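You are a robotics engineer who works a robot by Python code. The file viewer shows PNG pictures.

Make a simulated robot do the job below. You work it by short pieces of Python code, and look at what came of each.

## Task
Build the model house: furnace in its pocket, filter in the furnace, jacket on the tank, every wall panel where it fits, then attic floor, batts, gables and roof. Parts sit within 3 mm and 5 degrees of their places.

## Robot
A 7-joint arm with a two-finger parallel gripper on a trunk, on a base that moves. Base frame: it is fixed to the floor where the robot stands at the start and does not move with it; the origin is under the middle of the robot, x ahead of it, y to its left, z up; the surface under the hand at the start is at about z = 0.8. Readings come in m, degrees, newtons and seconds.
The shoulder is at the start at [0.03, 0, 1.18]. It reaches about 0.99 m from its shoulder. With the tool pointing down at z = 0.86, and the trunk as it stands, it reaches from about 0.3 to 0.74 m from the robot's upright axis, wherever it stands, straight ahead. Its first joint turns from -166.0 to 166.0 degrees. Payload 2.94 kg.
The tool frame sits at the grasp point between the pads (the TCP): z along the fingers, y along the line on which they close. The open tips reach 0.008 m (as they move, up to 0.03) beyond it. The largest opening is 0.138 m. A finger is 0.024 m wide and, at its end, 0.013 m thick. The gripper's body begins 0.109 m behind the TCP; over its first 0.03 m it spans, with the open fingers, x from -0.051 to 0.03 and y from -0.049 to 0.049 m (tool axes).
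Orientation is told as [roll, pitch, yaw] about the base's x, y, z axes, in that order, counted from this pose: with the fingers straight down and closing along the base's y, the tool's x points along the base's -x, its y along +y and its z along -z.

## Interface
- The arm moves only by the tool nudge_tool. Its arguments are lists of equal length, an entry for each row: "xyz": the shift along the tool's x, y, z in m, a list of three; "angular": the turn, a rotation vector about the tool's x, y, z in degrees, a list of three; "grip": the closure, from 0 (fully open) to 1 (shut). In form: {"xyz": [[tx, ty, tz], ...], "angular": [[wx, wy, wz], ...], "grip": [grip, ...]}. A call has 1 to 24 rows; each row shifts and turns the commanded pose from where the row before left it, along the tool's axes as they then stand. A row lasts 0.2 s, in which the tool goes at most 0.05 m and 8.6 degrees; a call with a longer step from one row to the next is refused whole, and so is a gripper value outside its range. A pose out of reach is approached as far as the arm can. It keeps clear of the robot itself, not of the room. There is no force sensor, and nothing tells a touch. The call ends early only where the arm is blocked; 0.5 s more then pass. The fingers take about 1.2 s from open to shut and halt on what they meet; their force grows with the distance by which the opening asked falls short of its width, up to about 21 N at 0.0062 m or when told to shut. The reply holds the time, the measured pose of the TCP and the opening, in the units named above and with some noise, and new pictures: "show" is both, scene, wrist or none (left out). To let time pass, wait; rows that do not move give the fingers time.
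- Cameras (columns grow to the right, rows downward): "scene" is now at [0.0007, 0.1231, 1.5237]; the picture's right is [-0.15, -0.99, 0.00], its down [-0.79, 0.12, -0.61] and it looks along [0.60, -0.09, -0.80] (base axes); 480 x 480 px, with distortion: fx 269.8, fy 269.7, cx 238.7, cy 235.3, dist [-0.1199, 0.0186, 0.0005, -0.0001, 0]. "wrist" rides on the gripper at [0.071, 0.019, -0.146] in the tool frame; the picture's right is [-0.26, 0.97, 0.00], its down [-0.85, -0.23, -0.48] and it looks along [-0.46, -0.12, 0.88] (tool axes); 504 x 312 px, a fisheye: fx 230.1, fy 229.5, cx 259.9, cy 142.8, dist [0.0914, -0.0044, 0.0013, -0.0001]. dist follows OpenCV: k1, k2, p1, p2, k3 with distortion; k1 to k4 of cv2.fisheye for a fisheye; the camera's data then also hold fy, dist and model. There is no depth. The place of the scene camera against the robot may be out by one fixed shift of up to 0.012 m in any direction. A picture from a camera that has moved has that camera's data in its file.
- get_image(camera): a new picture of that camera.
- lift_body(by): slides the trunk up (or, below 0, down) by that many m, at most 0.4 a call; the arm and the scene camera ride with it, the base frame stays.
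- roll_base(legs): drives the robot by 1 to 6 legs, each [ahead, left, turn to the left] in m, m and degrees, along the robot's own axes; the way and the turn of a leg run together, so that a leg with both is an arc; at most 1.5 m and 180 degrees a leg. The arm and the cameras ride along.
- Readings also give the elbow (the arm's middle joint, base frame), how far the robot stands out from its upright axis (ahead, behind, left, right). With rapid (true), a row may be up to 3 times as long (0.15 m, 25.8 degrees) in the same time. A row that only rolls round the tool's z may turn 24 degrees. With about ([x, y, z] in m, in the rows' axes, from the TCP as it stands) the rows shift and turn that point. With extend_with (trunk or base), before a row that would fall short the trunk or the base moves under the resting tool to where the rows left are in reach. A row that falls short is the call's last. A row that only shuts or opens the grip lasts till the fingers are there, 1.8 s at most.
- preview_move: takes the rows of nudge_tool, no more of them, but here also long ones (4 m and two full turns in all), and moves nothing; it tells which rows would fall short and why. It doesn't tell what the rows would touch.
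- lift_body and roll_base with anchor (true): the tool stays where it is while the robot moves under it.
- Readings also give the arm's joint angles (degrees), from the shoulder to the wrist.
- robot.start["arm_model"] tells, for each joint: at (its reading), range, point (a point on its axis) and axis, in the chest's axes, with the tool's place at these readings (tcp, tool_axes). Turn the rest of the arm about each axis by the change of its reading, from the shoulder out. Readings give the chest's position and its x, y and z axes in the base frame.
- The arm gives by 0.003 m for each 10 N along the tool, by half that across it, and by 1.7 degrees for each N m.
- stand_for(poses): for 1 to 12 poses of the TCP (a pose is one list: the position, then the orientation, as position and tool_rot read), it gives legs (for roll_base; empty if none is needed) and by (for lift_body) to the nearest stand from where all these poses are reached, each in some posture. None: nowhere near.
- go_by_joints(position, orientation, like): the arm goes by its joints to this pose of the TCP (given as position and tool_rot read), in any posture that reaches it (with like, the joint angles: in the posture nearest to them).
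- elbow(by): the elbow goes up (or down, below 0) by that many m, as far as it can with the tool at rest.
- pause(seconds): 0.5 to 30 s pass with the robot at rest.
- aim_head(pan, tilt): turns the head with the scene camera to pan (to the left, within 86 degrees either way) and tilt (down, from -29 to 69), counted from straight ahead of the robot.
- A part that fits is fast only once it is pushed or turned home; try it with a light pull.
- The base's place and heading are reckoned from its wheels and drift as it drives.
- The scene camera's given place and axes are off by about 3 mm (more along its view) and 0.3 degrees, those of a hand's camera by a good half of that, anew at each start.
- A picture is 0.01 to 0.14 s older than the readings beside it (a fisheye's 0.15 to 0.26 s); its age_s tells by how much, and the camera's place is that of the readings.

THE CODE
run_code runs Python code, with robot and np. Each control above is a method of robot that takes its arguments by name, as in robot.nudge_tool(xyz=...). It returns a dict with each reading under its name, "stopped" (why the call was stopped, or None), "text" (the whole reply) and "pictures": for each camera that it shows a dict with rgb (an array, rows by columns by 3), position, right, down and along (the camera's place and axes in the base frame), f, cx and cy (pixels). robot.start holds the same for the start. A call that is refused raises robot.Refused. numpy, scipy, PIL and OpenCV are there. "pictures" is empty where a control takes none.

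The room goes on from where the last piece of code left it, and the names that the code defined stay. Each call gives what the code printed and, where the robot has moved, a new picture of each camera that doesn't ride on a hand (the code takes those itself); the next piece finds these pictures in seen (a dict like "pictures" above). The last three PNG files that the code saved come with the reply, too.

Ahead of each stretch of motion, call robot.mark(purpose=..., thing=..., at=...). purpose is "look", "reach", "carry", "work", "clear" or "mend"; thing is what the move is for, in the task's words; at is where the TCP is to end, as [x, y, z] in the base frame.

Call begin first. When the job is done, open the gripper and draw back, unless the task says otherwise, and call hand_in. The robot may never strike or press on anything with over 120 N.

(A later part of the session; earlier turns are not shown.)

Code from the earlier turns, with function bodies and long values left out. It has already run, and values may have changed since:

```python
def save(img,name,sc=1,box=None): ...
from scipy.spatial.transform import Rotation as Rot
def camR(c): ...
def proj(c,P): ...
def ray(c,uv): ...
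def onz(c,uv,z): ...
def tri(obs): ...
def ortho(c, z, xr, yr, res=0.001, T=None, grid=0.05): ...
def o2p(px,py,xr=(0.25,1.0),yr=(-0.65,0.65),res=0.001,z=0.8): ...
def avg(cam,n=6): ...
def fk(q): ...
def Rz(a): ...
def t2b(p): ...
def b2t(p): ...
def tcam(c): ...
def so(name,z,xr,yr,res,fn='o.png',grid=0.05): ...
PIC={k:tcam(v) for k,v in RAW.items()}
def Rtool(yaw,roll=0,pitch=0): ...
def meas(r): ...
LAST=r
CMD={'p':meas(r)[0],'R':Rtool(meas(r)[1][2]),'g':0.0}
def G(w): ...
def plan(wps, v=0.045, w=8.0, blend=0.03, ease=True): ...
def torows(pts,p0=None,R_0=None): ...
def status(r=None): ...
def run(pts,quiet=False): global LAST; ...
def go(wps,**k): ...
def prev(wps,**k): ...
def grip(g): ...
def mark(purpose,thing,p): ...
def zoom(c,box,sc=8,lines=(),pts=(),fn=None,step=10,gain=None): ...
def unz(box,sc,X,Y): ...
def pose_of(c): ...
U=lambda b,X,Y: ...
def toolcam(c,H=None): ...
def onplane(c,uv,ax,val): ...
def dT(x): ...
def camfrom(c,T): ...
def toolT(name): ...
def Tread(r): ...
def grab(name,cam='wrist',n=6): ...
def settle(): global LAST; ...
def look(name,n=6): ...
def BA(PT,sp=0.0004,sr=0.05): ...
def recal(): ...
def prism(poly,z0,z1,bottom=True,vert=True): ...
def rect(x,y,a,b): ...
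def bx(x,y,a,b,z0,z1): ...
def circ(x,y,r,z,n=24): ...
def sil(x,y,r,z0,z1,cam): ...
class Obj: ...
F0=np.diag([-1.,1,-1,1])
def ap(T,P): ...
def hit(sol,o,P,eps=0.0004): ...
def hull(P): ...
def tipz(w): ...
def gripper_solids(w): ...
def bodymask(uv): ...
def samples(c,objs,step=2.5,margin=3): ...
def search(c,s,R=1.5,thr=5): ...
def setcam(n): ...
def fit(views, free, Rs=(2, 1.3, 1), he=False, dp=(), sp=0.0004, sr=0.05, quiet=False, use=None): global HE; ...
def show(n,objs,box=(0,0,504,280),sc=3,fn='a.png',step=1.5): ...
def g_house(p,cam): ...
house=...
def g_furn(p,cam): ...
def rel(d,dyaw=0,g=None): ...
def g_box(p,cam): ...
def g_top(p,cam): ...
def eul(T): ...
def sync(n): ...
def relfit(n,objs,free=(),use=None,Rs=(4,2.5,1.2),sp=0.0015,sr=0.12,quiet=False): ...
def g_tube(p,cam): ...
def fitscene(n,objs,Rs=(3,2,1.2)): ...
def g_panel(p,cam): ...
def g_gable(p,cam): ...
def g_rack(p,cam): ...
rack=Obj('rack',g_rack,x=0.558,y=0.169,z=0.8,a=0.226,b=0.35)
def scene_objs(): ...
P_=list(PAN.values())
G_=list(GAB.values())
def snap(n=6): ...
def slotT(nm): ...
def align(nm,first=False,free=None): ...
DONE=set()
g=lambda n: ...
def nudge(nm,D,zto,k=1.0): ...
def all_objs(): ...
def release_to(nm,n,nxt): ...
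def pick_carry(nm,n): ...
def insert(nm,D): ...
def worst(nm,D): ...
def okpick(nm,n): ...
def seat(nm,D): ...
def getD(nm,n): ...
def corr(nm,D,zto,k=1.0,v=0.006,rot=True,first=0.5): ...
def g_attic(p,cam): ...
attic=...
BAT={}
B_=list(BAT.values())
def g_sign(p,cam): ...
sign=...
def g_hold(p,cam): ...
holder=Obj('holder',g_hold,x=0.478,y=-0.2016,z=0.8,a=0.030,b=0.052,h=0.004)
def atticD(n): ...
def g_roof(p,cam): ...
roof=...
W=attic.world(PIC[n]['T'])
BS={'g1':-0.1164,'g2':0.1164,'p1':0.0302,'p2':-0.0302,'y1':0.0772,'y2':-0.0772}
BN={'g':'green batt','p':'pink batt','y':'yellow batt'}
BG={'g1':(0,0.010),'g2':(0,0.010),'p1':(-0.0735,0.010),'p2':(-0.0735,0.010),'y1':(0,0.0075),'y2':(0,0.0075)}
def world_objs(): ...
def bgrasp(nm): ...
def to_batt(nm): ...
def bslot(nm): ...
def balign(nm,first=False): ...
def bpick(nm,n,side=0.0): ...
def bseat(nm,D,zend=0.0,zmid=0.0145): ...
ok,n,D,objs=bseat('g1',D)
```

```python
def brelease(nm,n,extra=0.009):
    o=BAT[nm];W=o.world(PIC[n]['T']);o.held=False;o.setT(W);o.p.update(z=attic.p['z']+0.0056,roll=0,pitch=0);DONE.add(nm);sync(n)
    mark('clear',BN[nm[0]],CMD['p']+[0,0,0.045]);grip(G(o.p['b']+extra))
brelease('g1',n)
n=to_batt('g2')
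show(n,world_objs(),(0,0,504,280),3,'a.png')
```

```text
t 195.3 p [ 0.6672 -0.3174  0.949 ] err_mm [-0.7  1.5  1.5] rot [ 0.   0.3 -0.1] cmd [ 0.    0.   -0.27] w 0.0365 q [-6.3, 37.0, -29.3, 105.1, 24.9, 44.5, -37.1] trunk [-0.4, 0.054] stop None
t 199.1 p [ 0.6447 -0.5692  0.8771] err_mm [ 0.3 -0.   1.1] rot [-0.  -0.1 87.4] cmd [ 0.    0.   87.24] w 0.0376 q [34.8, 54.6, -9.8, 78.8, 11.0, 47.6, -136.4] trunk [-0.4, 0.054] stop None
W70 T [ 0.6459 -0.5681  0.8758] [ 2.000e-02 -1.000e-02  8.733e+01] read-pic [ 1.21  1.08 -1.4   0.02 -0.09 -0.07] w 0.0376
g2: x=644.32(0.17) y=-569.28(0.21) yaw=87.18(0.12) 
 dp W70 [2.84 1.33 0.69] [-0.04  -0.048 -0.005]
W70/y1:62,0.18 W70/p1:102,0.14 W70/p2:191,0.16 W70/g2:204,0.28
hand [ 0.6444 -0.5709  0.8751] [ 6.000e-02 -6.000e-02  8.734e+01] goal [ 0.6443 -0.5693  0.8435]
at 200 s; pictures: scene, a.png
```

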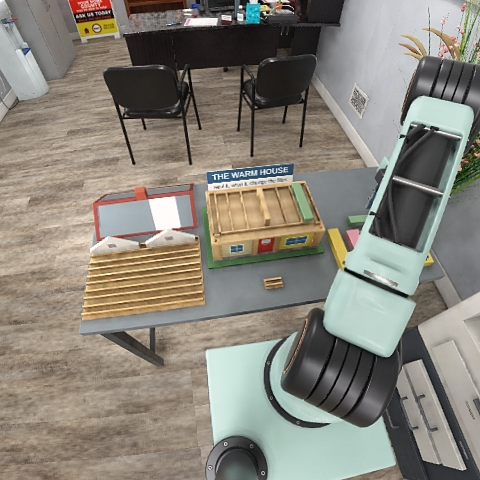

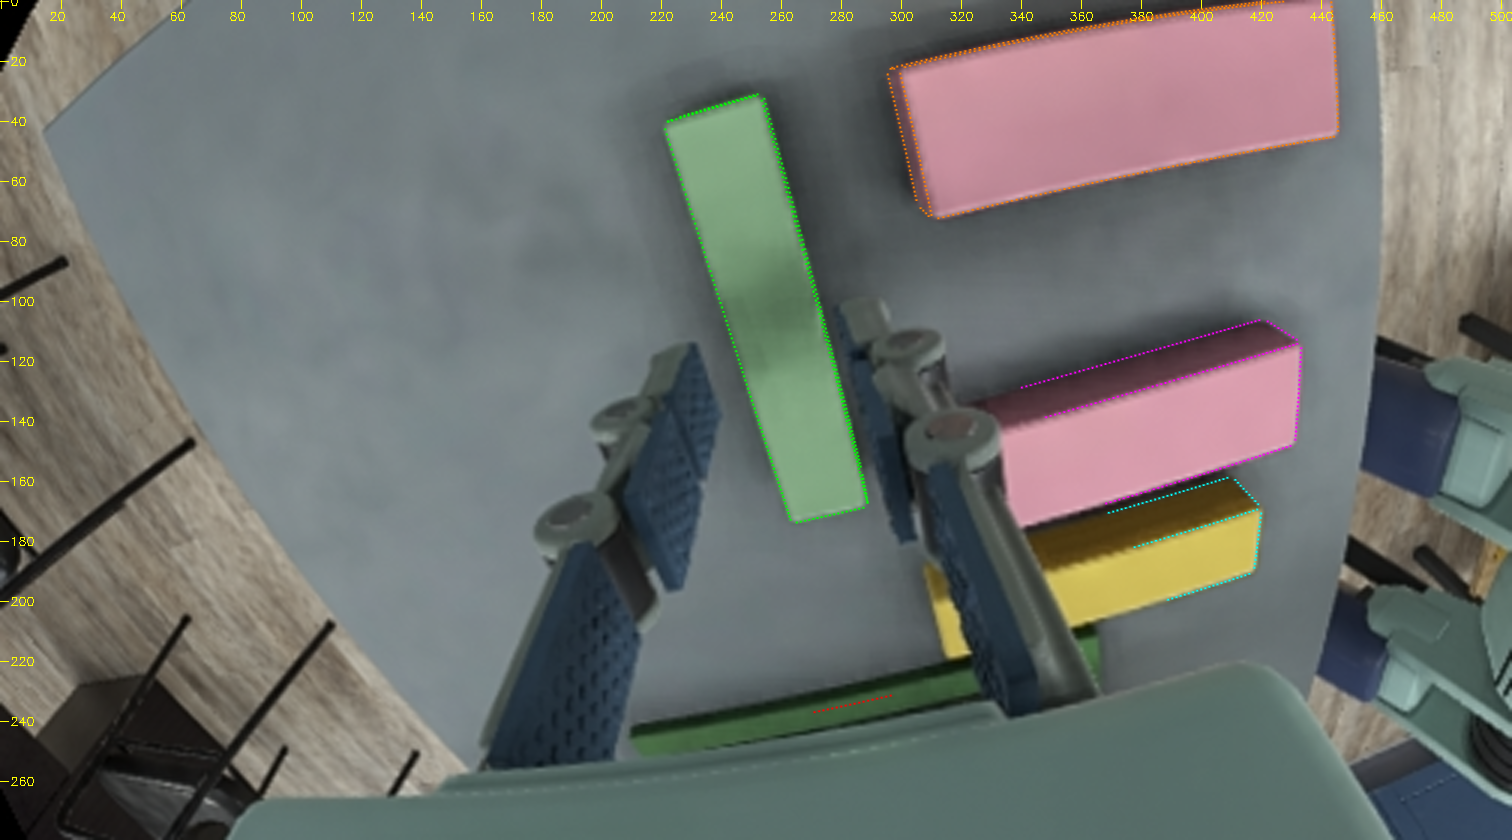

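```python
n,D,objs=bpick('g2',n)
show(n,objs,(60,0,400,250),4,'a.png')
```

```text
t 200.6 p [ 0.6444 -0.5652  0.8434] err_mm [ 0.1  4.1 -0.1] rot [-0.  -0.1 87.4] cmd [ 0.    0.   87.24] w 0.0376 q [35.3, 57.9, -9.0, 78.6, 11.1, 44.4, -136.4] trunk [-0.4, 0.054] stop None
t 201.2 p [ 0.6445 -0.5652  0.8436] err_mm [0.2 4.1 0.1] rot [-0.  -0.1 87.4] cmd [ 0.    0.   87.24] w 0.0286 q [35.2, 57.9, -9.0, 78.6, 11.1, 44.4, -136.4] trunk [-0.4, 0.054] stop None
width 0.0286
t 205.1 p [ 0.6642 -0.0818  0.9694] err_mm [-4.2  3.9  1.8] rot [0.2 0.2 0.1] cmd [ 0.    0.   -0.27] w 0.0286 q [-33.7, 32.4, -27.1, 107.8, 20.5, 44.9, -5.7] trunk [-0.4, 0.054] stop None
W71 T [ 0.664  -0.0813  0.9678] [0.17 0.35 0.13] read-pic [-0.29 -0.67 -1.69  0.07 -0.05 -0.07] w 0.0286
g2: x=-0.62(0.19) y=-0.08(0.15) z=-41.99(0.51) yaw=-0.49(0.15) pitch=-0.28(0.39) roll=-0.58(0.37) 
 dp W71 [-0.96 -0.6  -0.02] [ 0.035  0.074 -0.073]
W71/attic:1367,0.20 W71/g2:140,0.41
g2 off bay mm (u, v, up) [-4.45  3.78 21.71] deg [-0.45  0.14 -0.17]
at 206 s; pictures: scene, a.png
```

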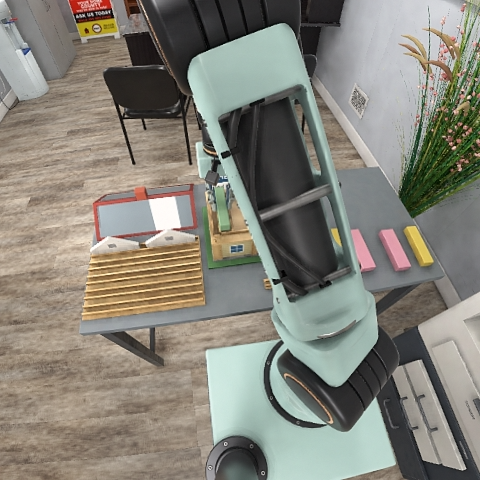

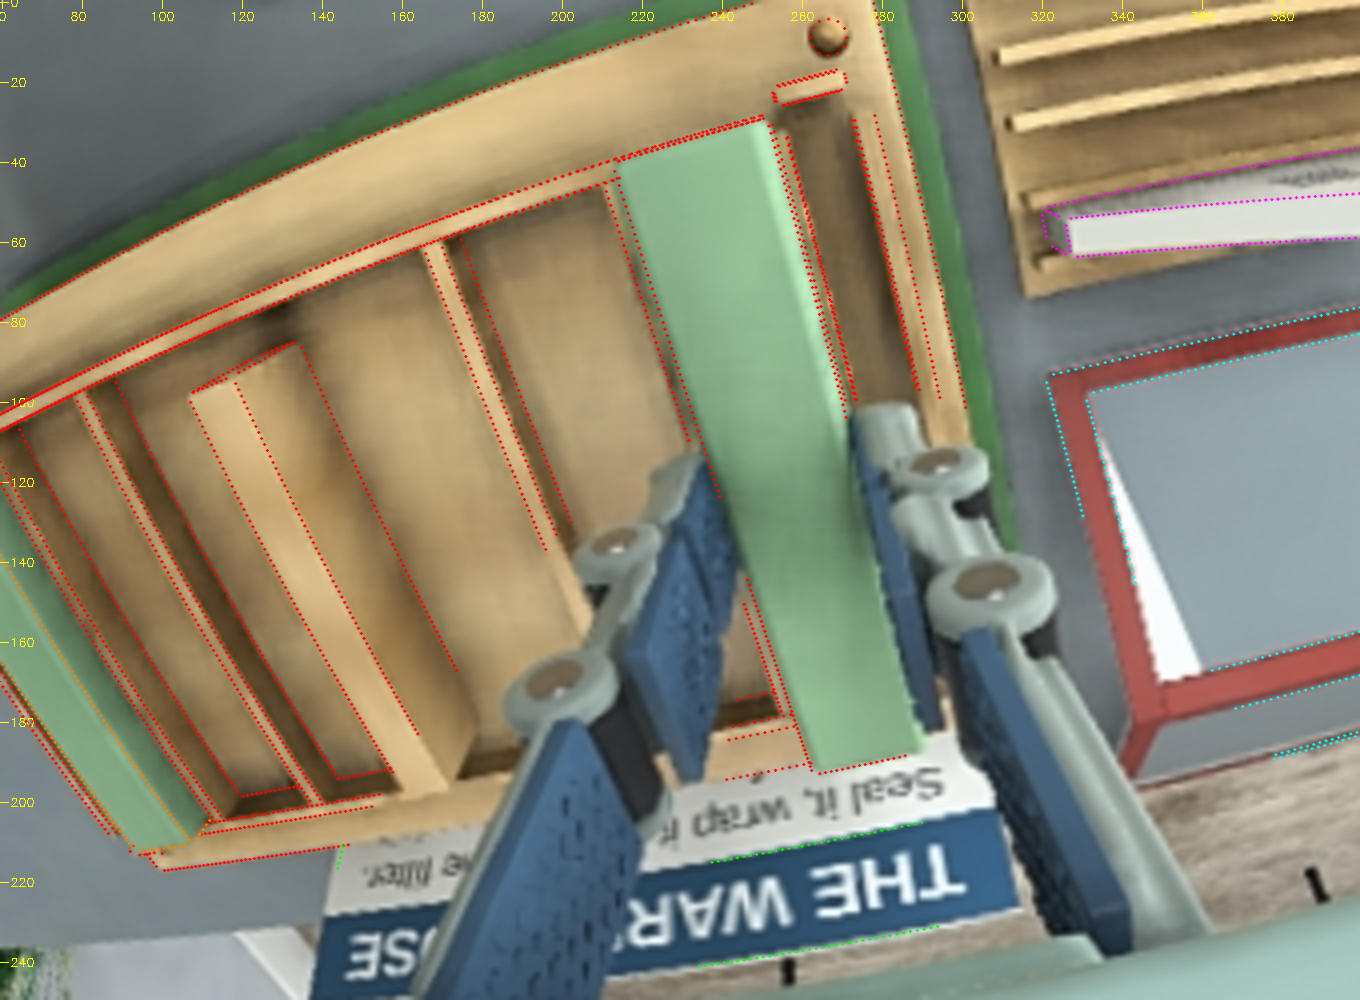

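```python
ok,n,D,objs=bseat('g2',D);print(ok)
show(n,objs,(60,0,400,250),4,'a.png')
```

```text
t 206.6 p [ 0.6693 -0.0866  0.961 ] err_mm [-3.6  2.9  0.6] rot [ 0.1  0.  -0.2] cmd [ 0.    0.   -0.27] w 0.0286 q [-32.6, 33.6, -26.7, 107.2, 21.0, 44.1, -6.5] trunk [-0.4, 0.054] stop None
W72 T [ 0.671  -0.0871  0.9608] [ 0.17  0.07 -0.14] read-pic [ 1.58  0.66 -0.24  0.17  0.03 -0.04] w 0.0286
g2: x=-0.97(0.14) y=0.25(0.11) z=-41.69(0.47) yaw=-0.58(0.11) pitch=-0.46(0.34) 
 dp W72 [ 0.02 -0.49  0.11] [0.083 0.086 0.029]
W72/attic:1356,0.22 W72/g2:145,0.31
g2 off bay mm (u, v, up) [ 1.42 -1.58 14.82] deg [-0.5  -0.31 -0.62]
t 208.5 p [ 0.6693 -0.0849  0.9461] err_mm [-2.8  3.7  0.3] rot [ 0.   0.1 -0.1] cmd [ 0.    0.   -0.27] w 0.0286 q [-32.0, 35.0, -25.7, 107.6, 21.9, 42.2, -7.0] trunk [-0.4, 0.054] stop None
W73 T [ 0.6714 -0.0861  0.9469] [ 0.17 -0.03 -0.14] read-pic [ 2.09  1.16  0.78  0.17  0.13 -0.04] w 0.0286
g2: x=-1.01(0.13) y=-0.10(0.11) z=-41.13(0.47) yaw=-0.57(0.12) pitch=-0.30(0.32) 
 dp W73 [1.08 0.01 0.92] [0.127 0.1   0.007]
W73/attic:1547,0.26 W73/g2:143,0.24
g2 off bay mm (u, v, up) [ 0.82 -0.45  0.68] deg [-0.54 -0.23 -0.6 ]
True
at 209 s; pictures: scene, a.png
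```

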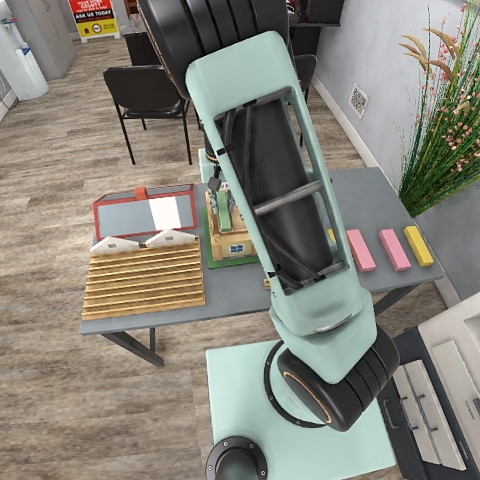

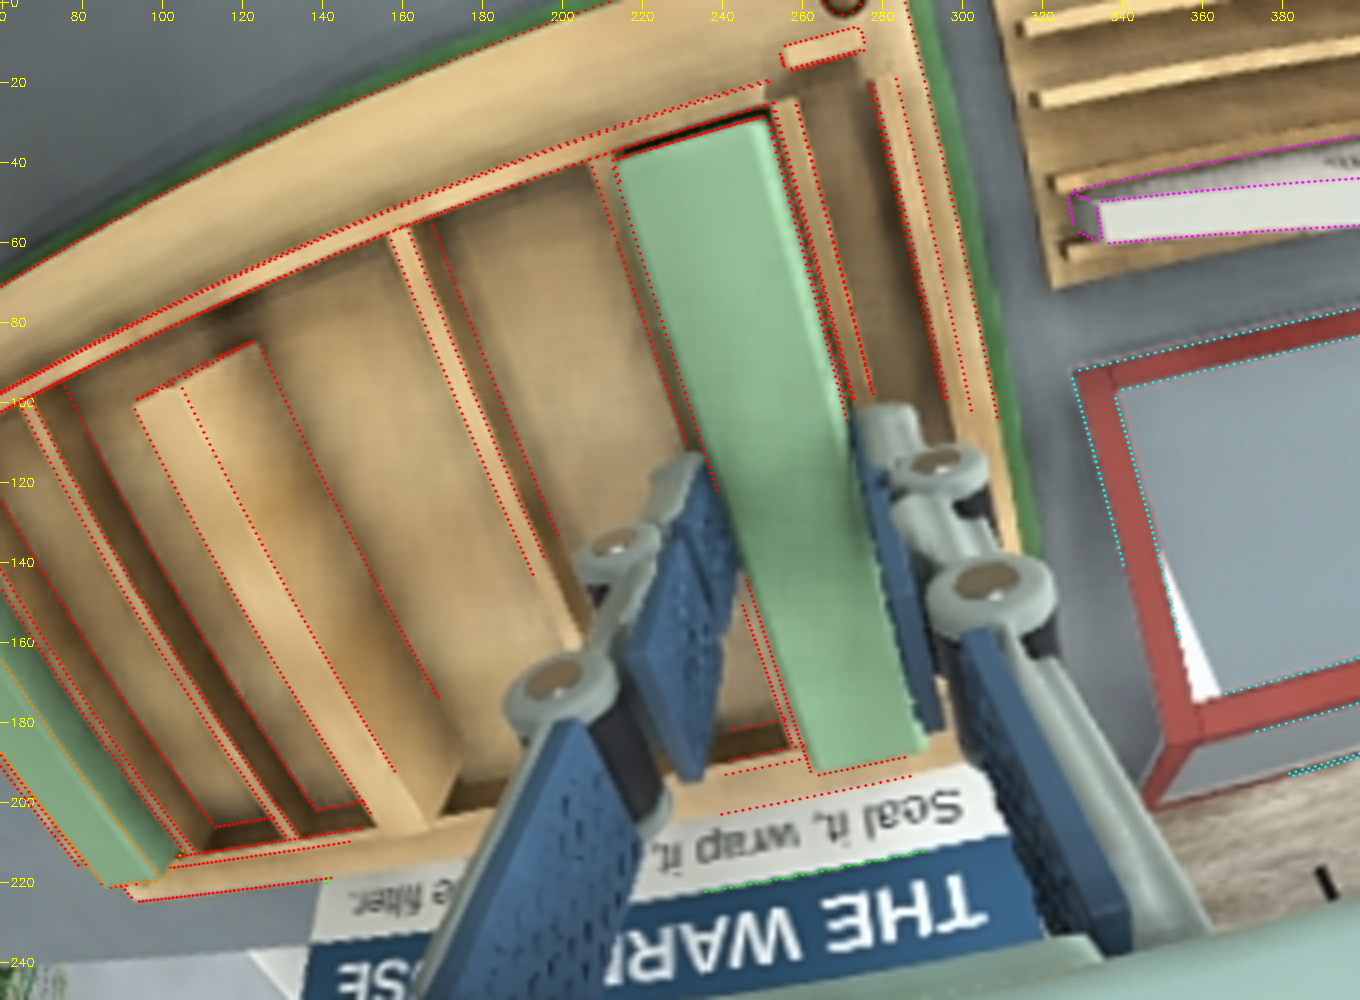

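```python
BG['p1']=BG['p2']=(-0.0745,0.0105)
def bpick(nm,n,side=0.0,hov=0.020):
    o=BAT[nm];sync(n);p=bgrasp(nm);off,dep=BG[nm]
    dy=o.p['yaw']-eul(PIC[n]['T'])[2];R=Rz(dy)@CMD['R'] if abs(dy)>0.5 else CMD['R']
    go([((p[0],p[1],0.860),R,None),(p,None,None)],v=0.016)
    return bcarry(nm,side,hov)
def bcarry(nm,side=0.0,hov=0.020):
    o=BAT[nm];p=CMD['p'].copy();off,dep=BG[nm]
    grip(G(o.p['b']-0.012));print('width',LAST['width'])
    assert abs(LAST['width']-o.p['b'])<0.004
    hz=p[2]-0.8;S=bslot(nm);q=ap(S,np.array([off,side,hz]))
    mark('carry',BN[nm[0]],ap(S,np.array([off,0,hz])))
    go([((p[0],p[1],0.959+hz),None,None),((q[0],q[1],0.959+hz),attic.p['yaw']-0.15,None),((q[0],q[1],q[2]+hov),None,None)],blend=0.025)
    o.held=True;o.p.update(x=-off,y=0,z=-hz,yaw=0,roll=0,pitch=0)
    return balign(nm,True)
brelease('g2',n)
n=to_batt('p1')
show(n,world_objs(),(0,0,504,280),3,'a.png')
```

```text
t 209.6 p [ 0.6692 -0.0849  0.946 ] err_mm [-1.1  1.2  0. ] rot [ 0.   0.1 -0.1] cmd [ 0.    0.   -0.27] w 0.0364 q [-32.0, 35.0, -25.7, 107.6, 21.8, 42.2, -7.0] trunk [-0.4, 0.054] stop None
t 213.2 p [ 0.4644 -0.4923  0.8755] err_mm [ 1.8  0.5 -0.5] rot [0.3 0.  0.1] cmd [ 0.    0.   -0.16] w 0.0532 q [29.6, 38.2, -24.1, 120.2, 32.7, 28.2, -79.6] trunk [-0.4, 0.054] stop None
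W74 T [ 0.4641 -0.4932  0.8757] [0.28 0.02 0.05] read-pic [-0.38  0.96  0.08  0.08 -0.02 -0.05] w 0.0532
p1: x=537.23(0.20) y=-492.17(0.18) yaw=-0.03(0.15) 
 dp W74 [ 0.89 -0.13  1.07] [0.035 0.102 0.005]
W74/house:158,0.31 W74/attic:202,0.19 W74/holder:23,0.81 W74/y1:20,0.15 W74/p1:152,0.18 W74/p2:72,0.23 W74/y2:121,0.29
hand [ 0.4632 -0.4933  0.8746] [0.24 0.12 0.04] goal [ 0.4627 -0.4921  0.843 ]
at 214 s; pictures: scene, a.png
```

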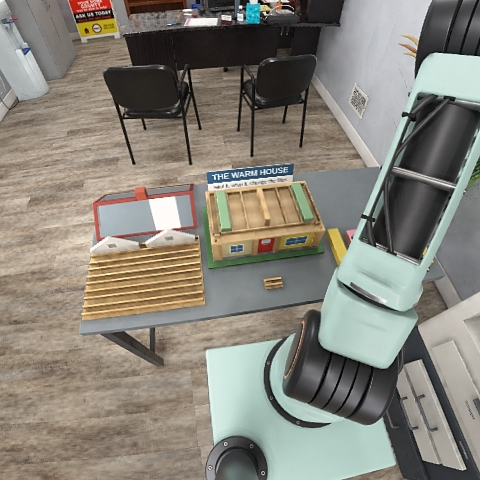

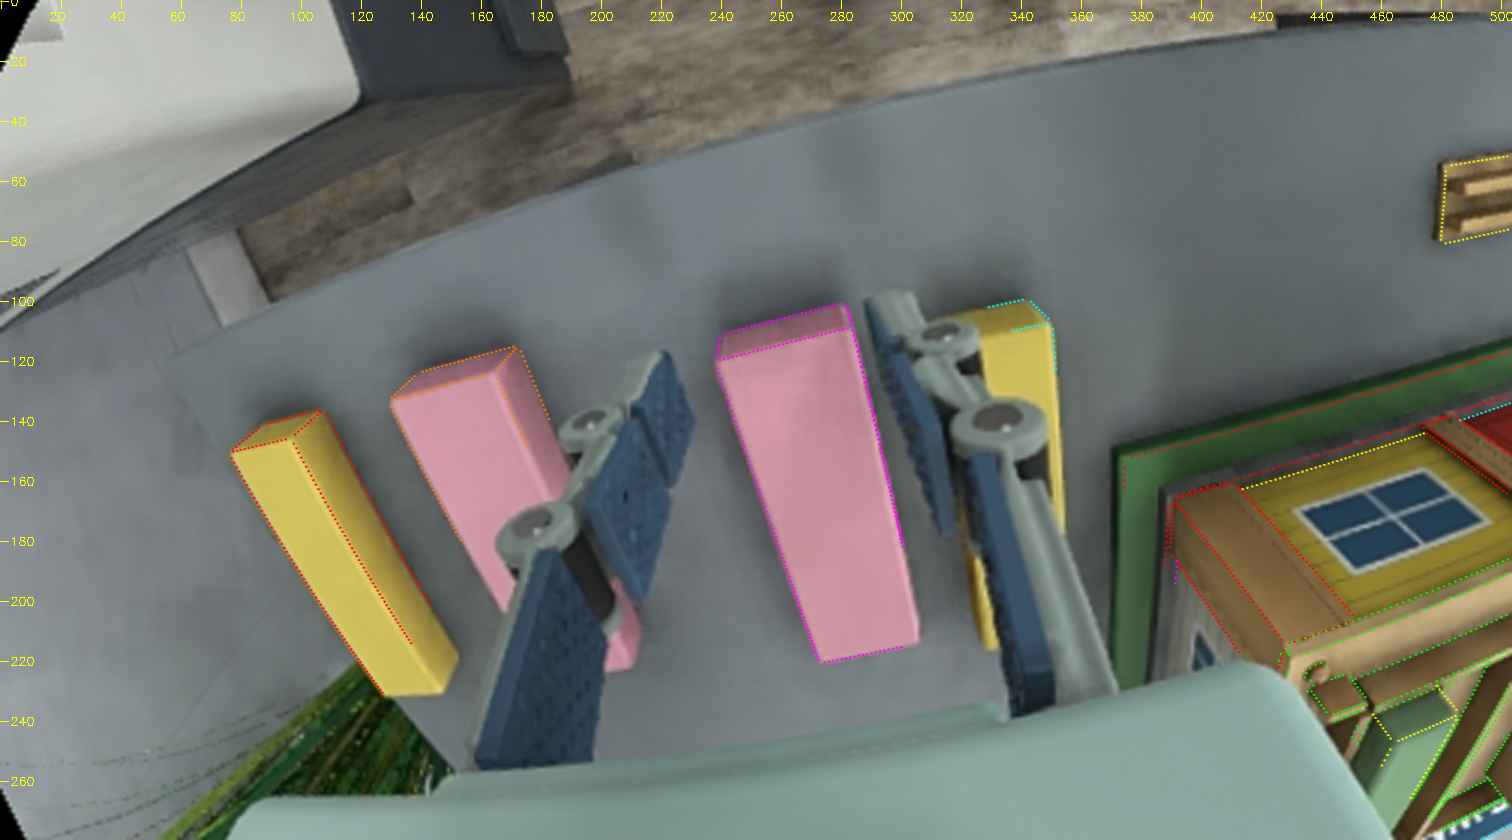

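```python
def bdown(nm,n):
    o=BAT[nm];sync(n);p=bgrasp(nm)
    dy=o.p['yaw']-eul(PIC[n]['T'])[2];R=Rz(dy)@CMD['R'] if abs(dy)>0.5 else CMD['R']
    go([((p[0],p[1],0.860),R,None),(p,None,None)],v=0.016)
    n=snap();objs=world_objs()
    fit({n:objs},[],dp=(n,),use=[b for b in B_ if b.name not in DONE],sp=0.002,sr=0.12,Rs=(4,2.5,1.5,1.2))
    D=np.linalg.inv(PIC[n]['T']@F0)@o.T();print('batt in hand mm',np.round(D[:3,3]*1e3,2),'yaw',np.degrees(np.arctan2(D[1,0],D[0,0])));return n,D
n,D=bdown('p1',n)
show(n,[BAT['p1']],(180,70,340,250),6,'a.png')
```

```text
t 214.8 p [ 0.4645 -0.4918  0.8448] err_mm [1.8 0.3 1.8] rot [0.3 0.  0.1] cmd [ 0.    0.   -0.16] w 0.0532 q [32.5, 42.1, -20.3, 119.7, 35.1, 24.2, -81.7] trunk [-0.4, 0.054] stop None
W75 T [ 0.4643 -0.4914  0.8441] [0.22 0.02 0.13] read-pic [-0.12 -0.4  -0.8  -0.08 -0.02  0.03] w 0.0532

 dp W75 [ 1.42 -0.59  0.14] [-0.106  0.1    0.024]
W75/y1:18,0.37 W75/p1:138,0.19 W75/p2:76,0.20 W75/y2:135,0.53
batt in hand mm [ 74.48  -0.6  -43.79] yaw -0.14231564294219903
at 215 s; pictures: scene, a.png
```

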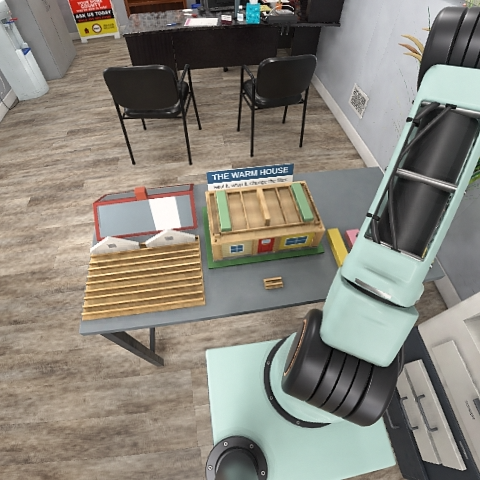

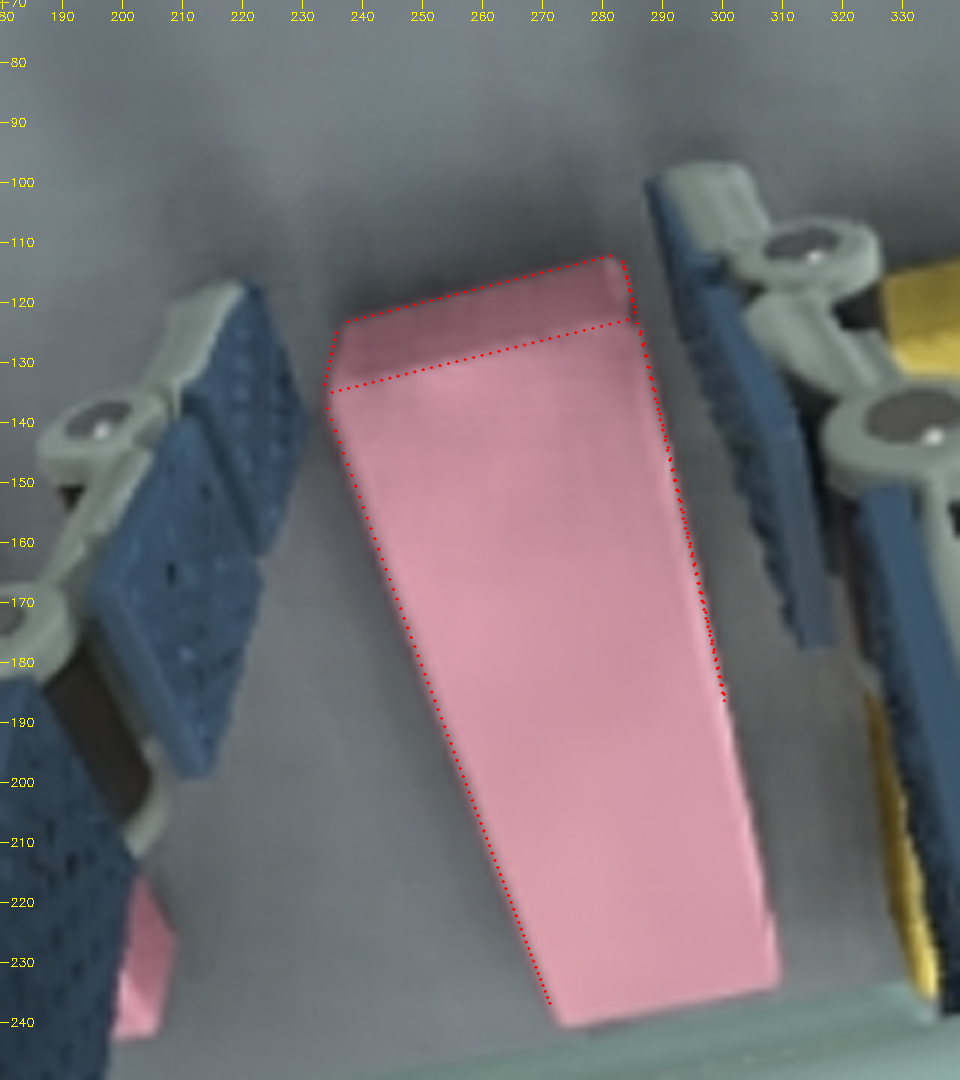

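```python
o=BAT['p1'];P0=CMD['p'].copy()
grip(G(0.030))
S=bslot('p1');mark('carry','pink batt',ap(S,np.array([-0.0745,0,0.043])))
go([rel((0,0,0.02))],v=0.012)
o.held=True;o.p.update(x=0.0745,y=0,z=-0.0438,yaw=0,roll=0,pitch=0)
n=snap()
fit({n:[o]},[(o,'x',0.001),(o,'y',0.001),(o,'z',0.002),(o,'yaw',0.7),(o,'pitch',1.5)],Rs=(3,2,1.2))
show(n,[o],(180,70,340,260),6,'a.png')
```

```text
t 215.8 p [ 0.4643 -0.4916  0.8444] err_mm [1.6 0.5 1.4] rot [0.2 0.  0.1] cmd [ 0.    0.   -0.16] w 0.0446 q [32.5, 42.1, -20.2, 119.7, 35.1, 24.1, -81.7] trunk [-0.4, 0.054] stop None
t 216.9 p [ 0.4637 -0.4913  0.8654] err_mm [1.  0.8 2.4] rot [0.2 0.  0.1] cmd [ 0.    0.   -0.16] w 0.0446 q [30.9, 39.3, -22.4, 120.4, 33.2, 26.5, -80.0] trunk [-0.4, 0.054] stop None
W76 T [ 0.4643 -0.4909  0.8644] [0.25 0.02 0.07] read-pic [ 0.48 -0.4  -0.82  0.05 -0.02 -0.03] w 0.0446
p1: x=74.76(0.64) y=-0.25(0.41) z=-43.12(1.52) yaw=-0.14(0.27) pitch=0.36(0.83) 
W76/p1:74,0.14
at 217 s; pictures: scene, a.png
```

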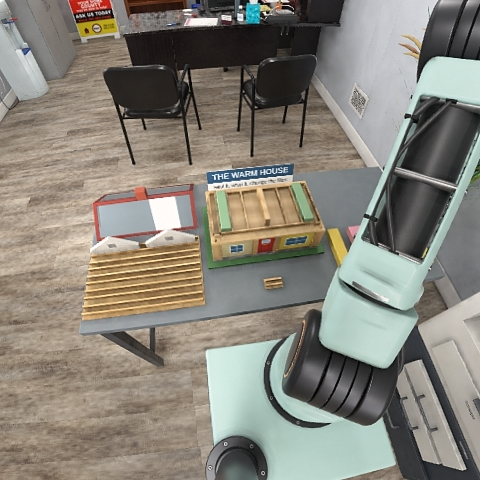

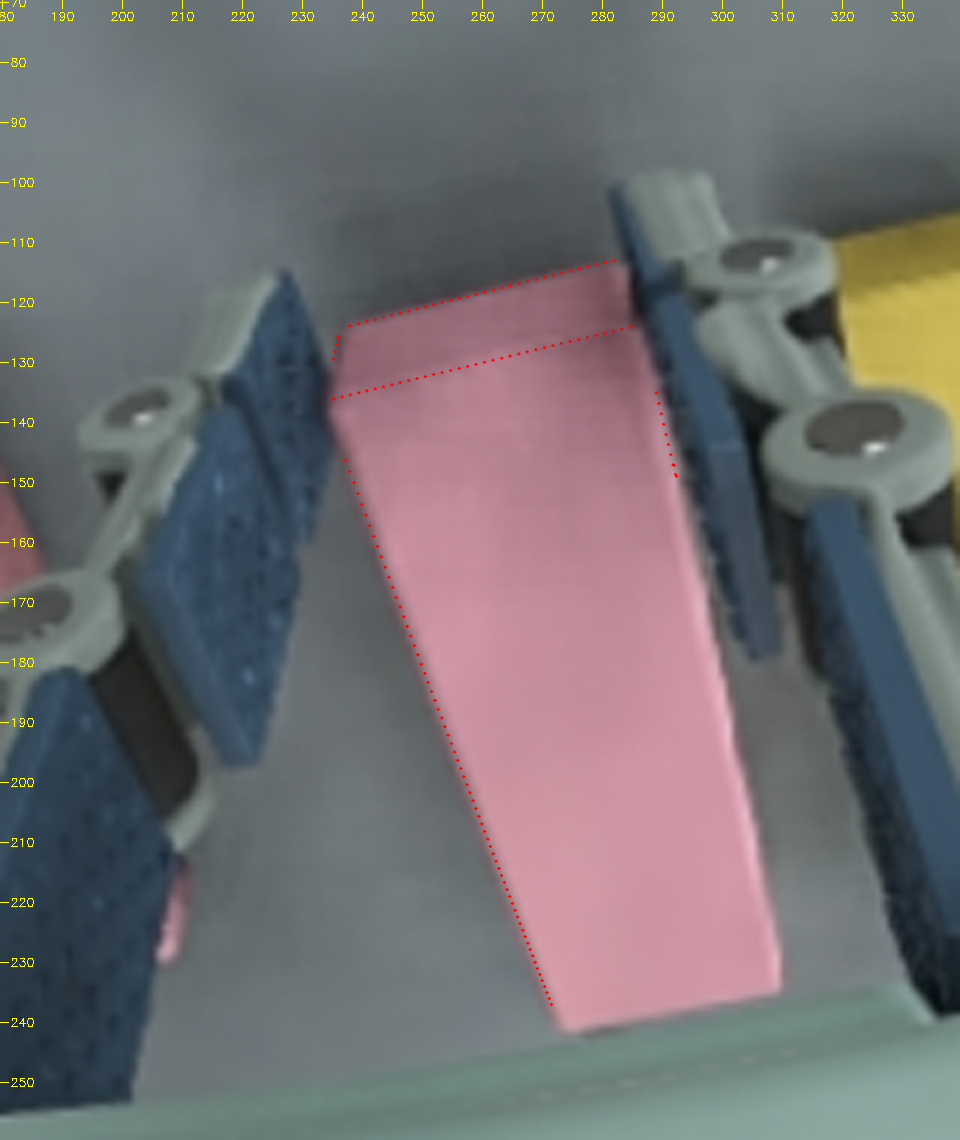

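```python
def bodymask(uv): return uv[:,1]>np.interp(uv[:,0],[0,55,85,145,275,330,420,504],[330,305,263,255,242.3,232.5,216,300])
def bmove(nm,hov,side=0.0):
    o=BAT[nm];hz=-o.p['z'];S=bslot(nm);q=ap(S,np.array([-o.p['x'],side,hz]));p=CMD['p']
    go([((p[0],p[1],0.959+hz),None,None),((q[0],q[1],0.959+hz),attic.p['yaw']-0.15,None),((q[0],q[1],q[2]+hov),None,None)],blend=0.025)
    return balign(nm,True)
o.p['pitch']=0
n,D,objs=bmove('p1',0.037)
show(n,objs,(100,0,440,260),4,'a.png')
```

```text
t 220.4 p [ 0.5943 -0.1698  0.9852] err_mm [0.8 1.9 0.9] rot [0.3 0.  0.1] cmd [ 0.    0.   -0.27] w 0.0446 q [-25.1, 20.1, -27.1, 123.6, 14.8, 39.3, -13.2] trunk [-0.4, 0.054] stop None
W77 T [ 0.5955 -0.171   0.9852] [0.29 0.07 0.1 ] read-pic [ 1.39  0.93 -0.17 -0.01 -0.07  0.  ] w 0.0446
p1: x=75.04(0.47) y=0.42(0.26) z=-42.94(0.72) yaw=-0.18(0.24) pitch=0.01(0.35) roll=-0.18(0.47) 
 dp W77 [ 1.9  -0.21  0.31] [-0.041  0.104 -0.016]
W77/attic:914,0.23 W77/p1:95,0.33
p1 off bay mm (u, v, up) [ 0.26  1.52 37.62] deg [0.14 0.18 0.07]
at 221 s; pictures: scene, a.png
```

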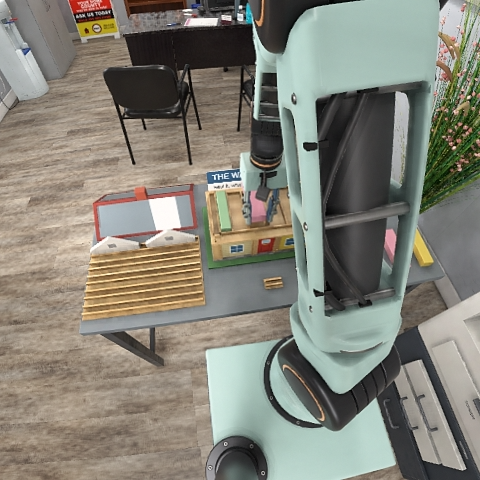

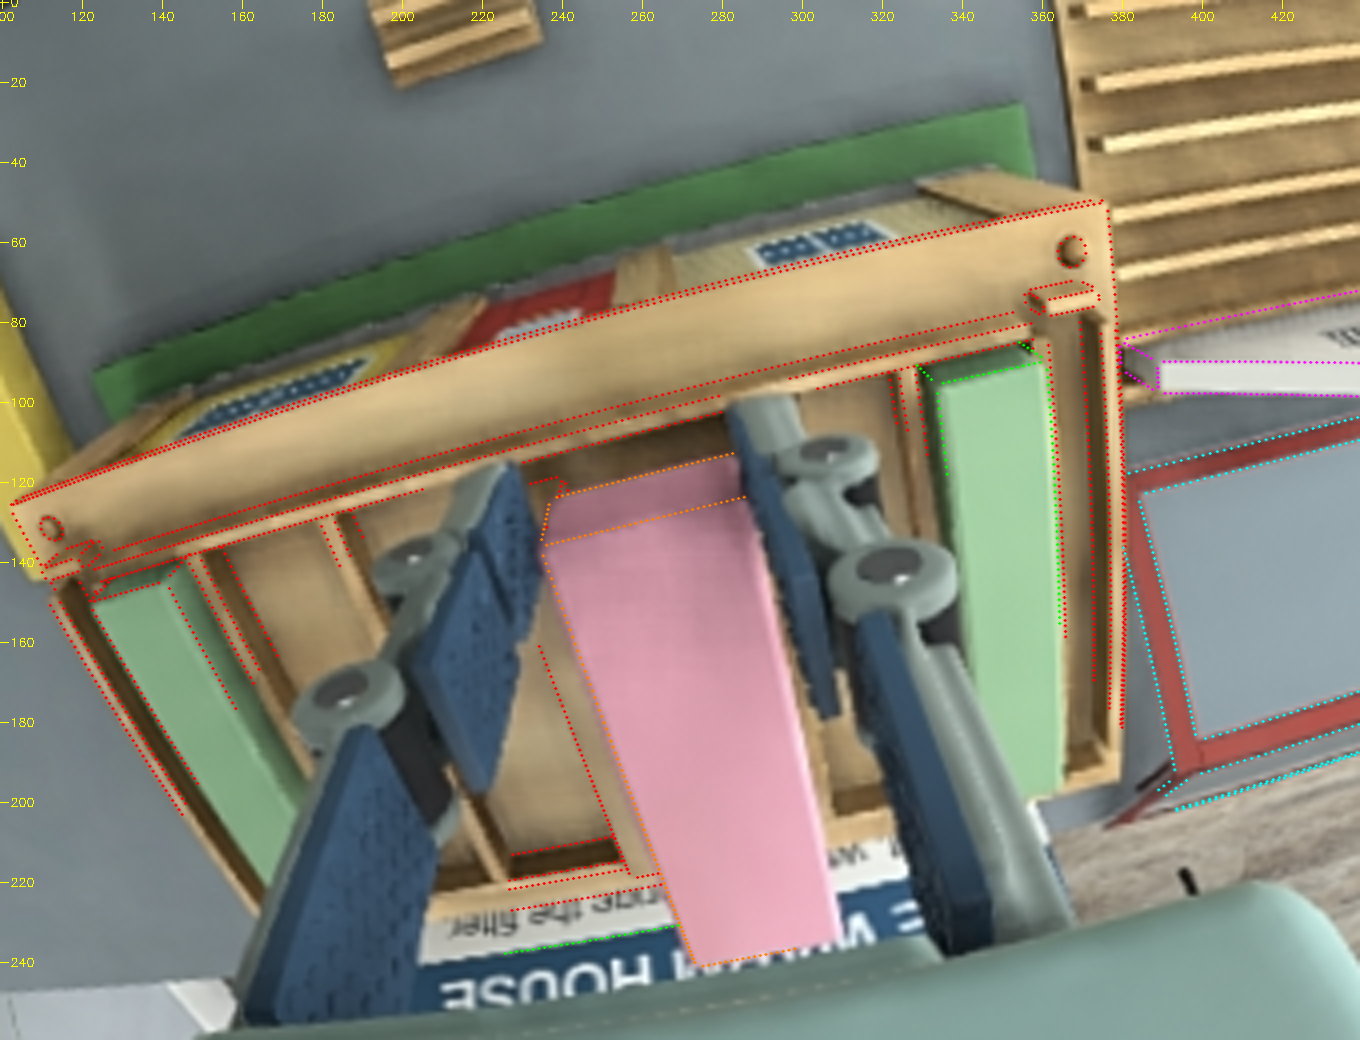

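```python
import inspect
show(n,objs,(0,0,504,312),2.5,'a.png')
```

```text
at 221 s; pictures: a.png
```

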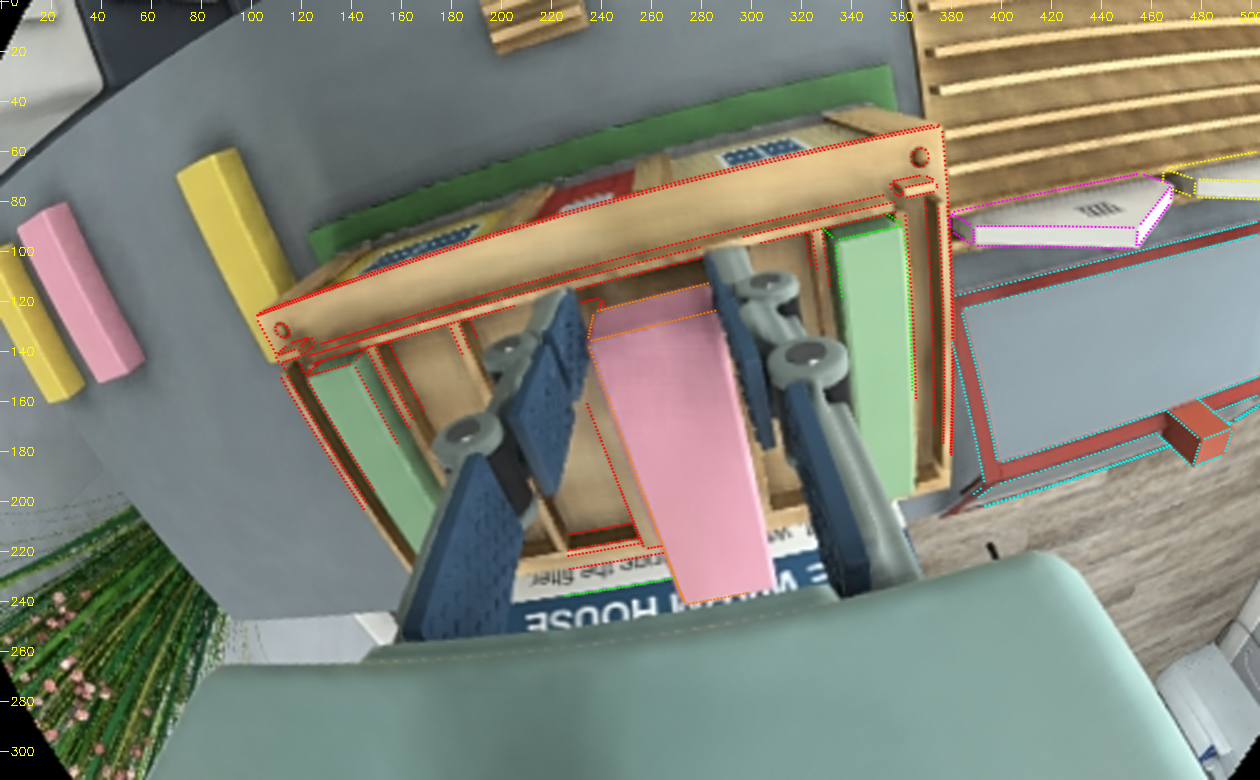

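```python
D0=D.copy();D0[1,3]-=0.0004
ok,n,D,objs=bseat('p1',D0);print(ok)
show(n,objs,(100,40,400,260),4,'a.png')
```

```text
t 222.6 p [ 0.594  -0.1723  0.9638] err_mm [0.7 0.6 2.7] rot [0.3 0.  0.1] cmd [ 0.    0.   -0.27] w 0.0446 q [-23.3, 22.9, -25.5, 124.4, 17.0, 35.9, -15.4] trunk [-0.4, 0.054] stop None
W78 T [ 0.5924 -0.1723  0.9606] [0.32 0.05 0.2 ] read-pic [-1.43 -0.07 -3.27  0.02 -0.05  0.1 ] w 0.0446
p1: x=74.94(0.32) y=0.59(0.16) z=-42.72(0.50) yaw=-0.15(0.15) pitch=-0.16(0.27) 
 dp W78 [-0.83 -0.13 -1.72] [0.058 0.095 0.096]
W78/attic:940,0.22 W78/p1:93,0.16
p1 off bay mm (u, v, up) [-0.22  0.4  15.29] deg [ 0.08 -0.01  0.08]
t 224.3 p [ 0.5933 -0.1728  0.9476] err_mm [-0.1  0.3  1.4] rot [0.2 0.  0.1] cmd [ 0.    0.   -0.27] w 0.0446 q [-22.1, 24.9, -24.1, 124.8, 18.6, 33.6, -16.8] trunk [-0.4, 0.054] stop None
W79 T [ 0.5936 -0.1723  0.9477] [0.3  0.03 0.04] read-pic [ 0.39 -0.61 -0.24 -0.   -0.03 -0.06] w 0.0446
p1: x=74.88(0.38) y=0.76(0.16) z=-42.81(0.50) yaw=-0.09(0.15) pitch=-0.37(0.26) 
 dp W79 [ 0.19 -0.21  0.64] [-0.019  0.103 -0.08 ]
W79/attic:910,0.22 W79/p1:78,0.18
p1 off bay mm (u, v, up) [-0.05  0.54 -0.1 ] deg [ 0.13 -0.24  0.15]
True
at 225 s; pictures: scene, a.png
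```

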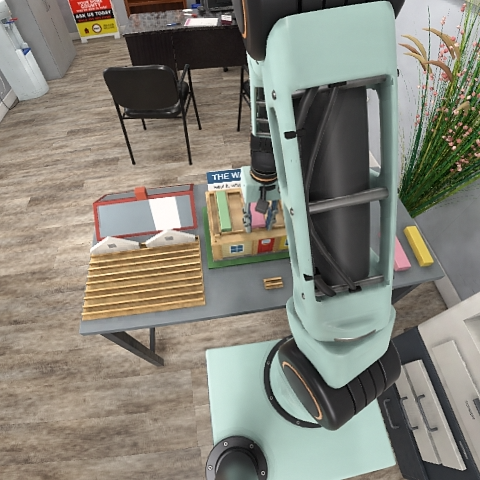

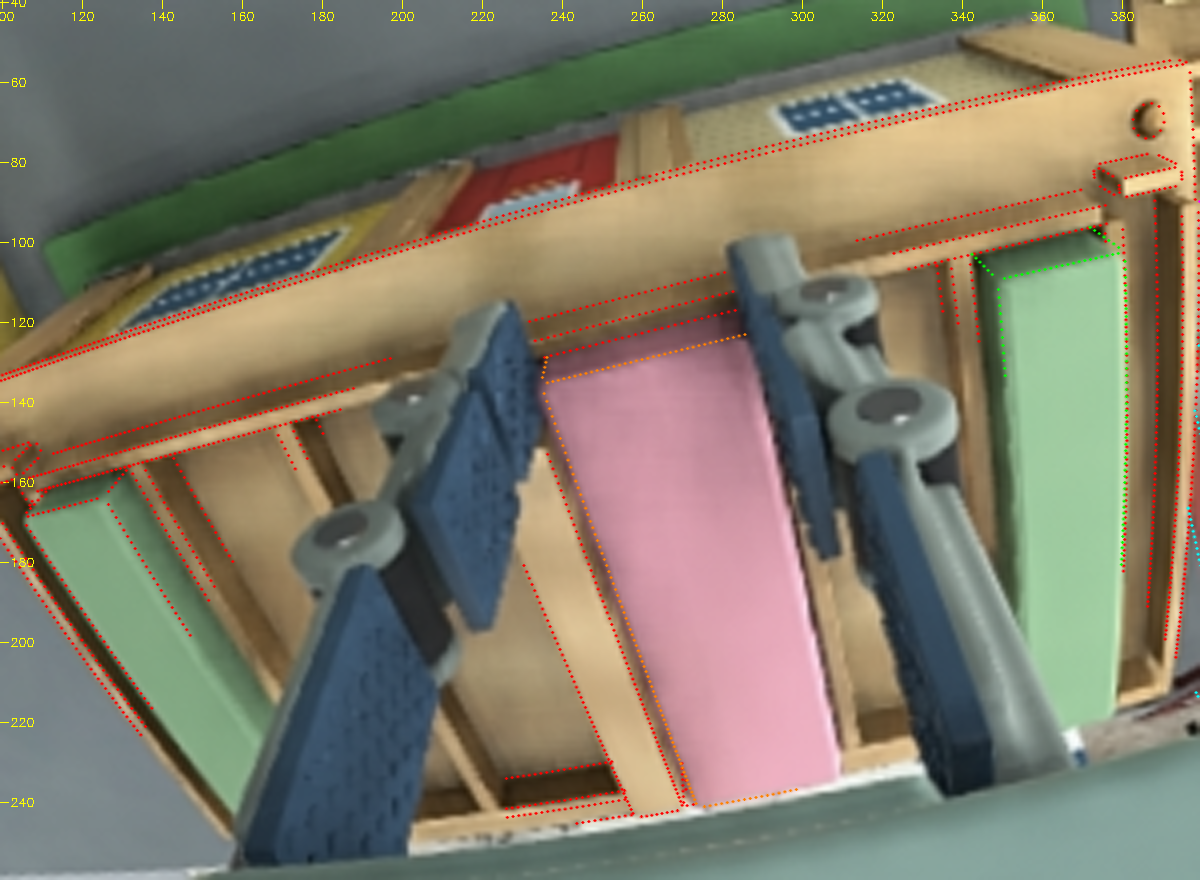

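```python
brelease('p1',n)
print(LAST['width'])
n=to_batt('p2')
show(n,world_objs(),(0,0,504,312),2.5,'a.png')
```

```text
t 225.4 p [ 0.5934 -0.1728  0.9479] err_mm [-0.1 -0.3  0.9] rot [0.3 0.  0.1] cmd [ 0.    0.   -0.27] w 0.0524 q [-22.1, 24.9, -24.2, 124.8, 18.6, 33.7, -16.8] trunk [-0.4, 0.054] stop None
0.0524
t 228.9 p [ 0.4452 -0.6059  0.8788] err_mm [-0.4  1.   2.8] rot [ 0.   0.  -2.2] cmd [ 0.    0.   -2.14] w 0.0533 q [40.2, 46.1, -25.9, 102.9, 30.6, 38.2, -82.6] trunk [-0.4, 0.054] stop None
W80 T [ 0.4467 -0.6066  0.8769] [-0.04 -0.03 -2.27] read-pic [ 1.51  0.68 -2.15  0.06 -0.07 -0.07] w 0.0533
p2: x=519.86(0.23) y=-609.29(0.21) yaw=-1.96(0.16) 
 dp W80 [ 2.21 -1.23 -0.81] [-0.039  0.054 -0.074]
W80/house:141,0.28 W80/attic:126,0.13 W80/y1:161,0.21 W80/p2:148,0.16 W80/y2:67,0.34
hand [ 0.4444 -0.6077  0.8777] [-0.    0.02 -2.19] goal [ 0.4454 -0.6067  0.843 ]
at 229 s; pictures: scene, a.png
```

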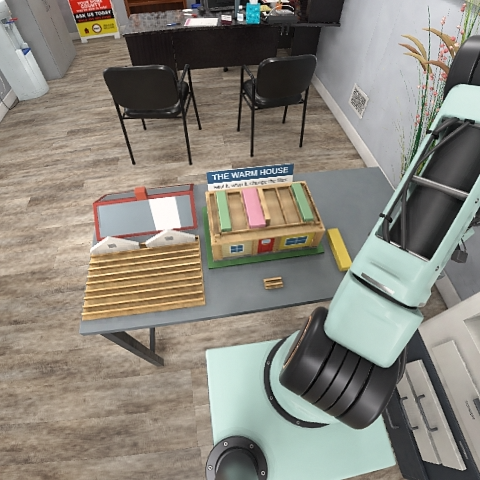

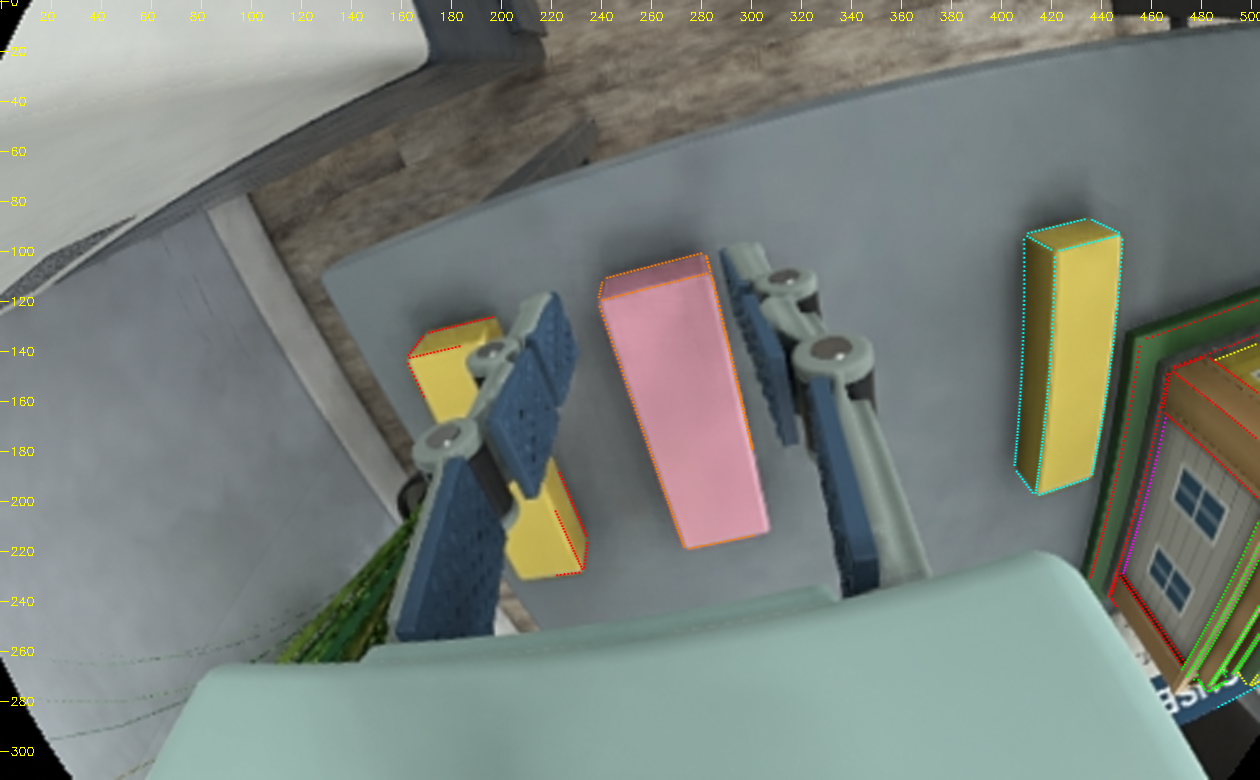

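```python
n,D=bdown('p2',n)
show(n,world_objs(),(140,60,380,260),4,'a.png')
```

```text
t 230.5 p [ 0.4466 -0.6055  0.8421] err_mm [ 1.1  1.2 -0.9] rot [ 0.   0.  -2.2] cmd [ 0.    0.   -2.14] w 0.0533 q [42.1, 50.2, -23.1, 102.2, 32.3, 34.3, -83.8] trunk [-0.4, 0.054] stop None
W81 T [ 0.4472 -0.6054  0.8405] [-0.12 -0.01 -2.27] read-pic [ 0.38 -0.14 -1.95 -0.02 -0.09 -0.07] w 0.0533

 dp W81 [ 2.   -1.55 -0.25] [ 0.006  0.121 -0.031]
W81/y1:173,0.19 W81/p2:135,0.18 W81/y2:51,0.31
batt in hand mm [ 74.88   0.58 -40.65] yaw 0.2795284837074338
at 231 s; pictures: scene, a.png
```

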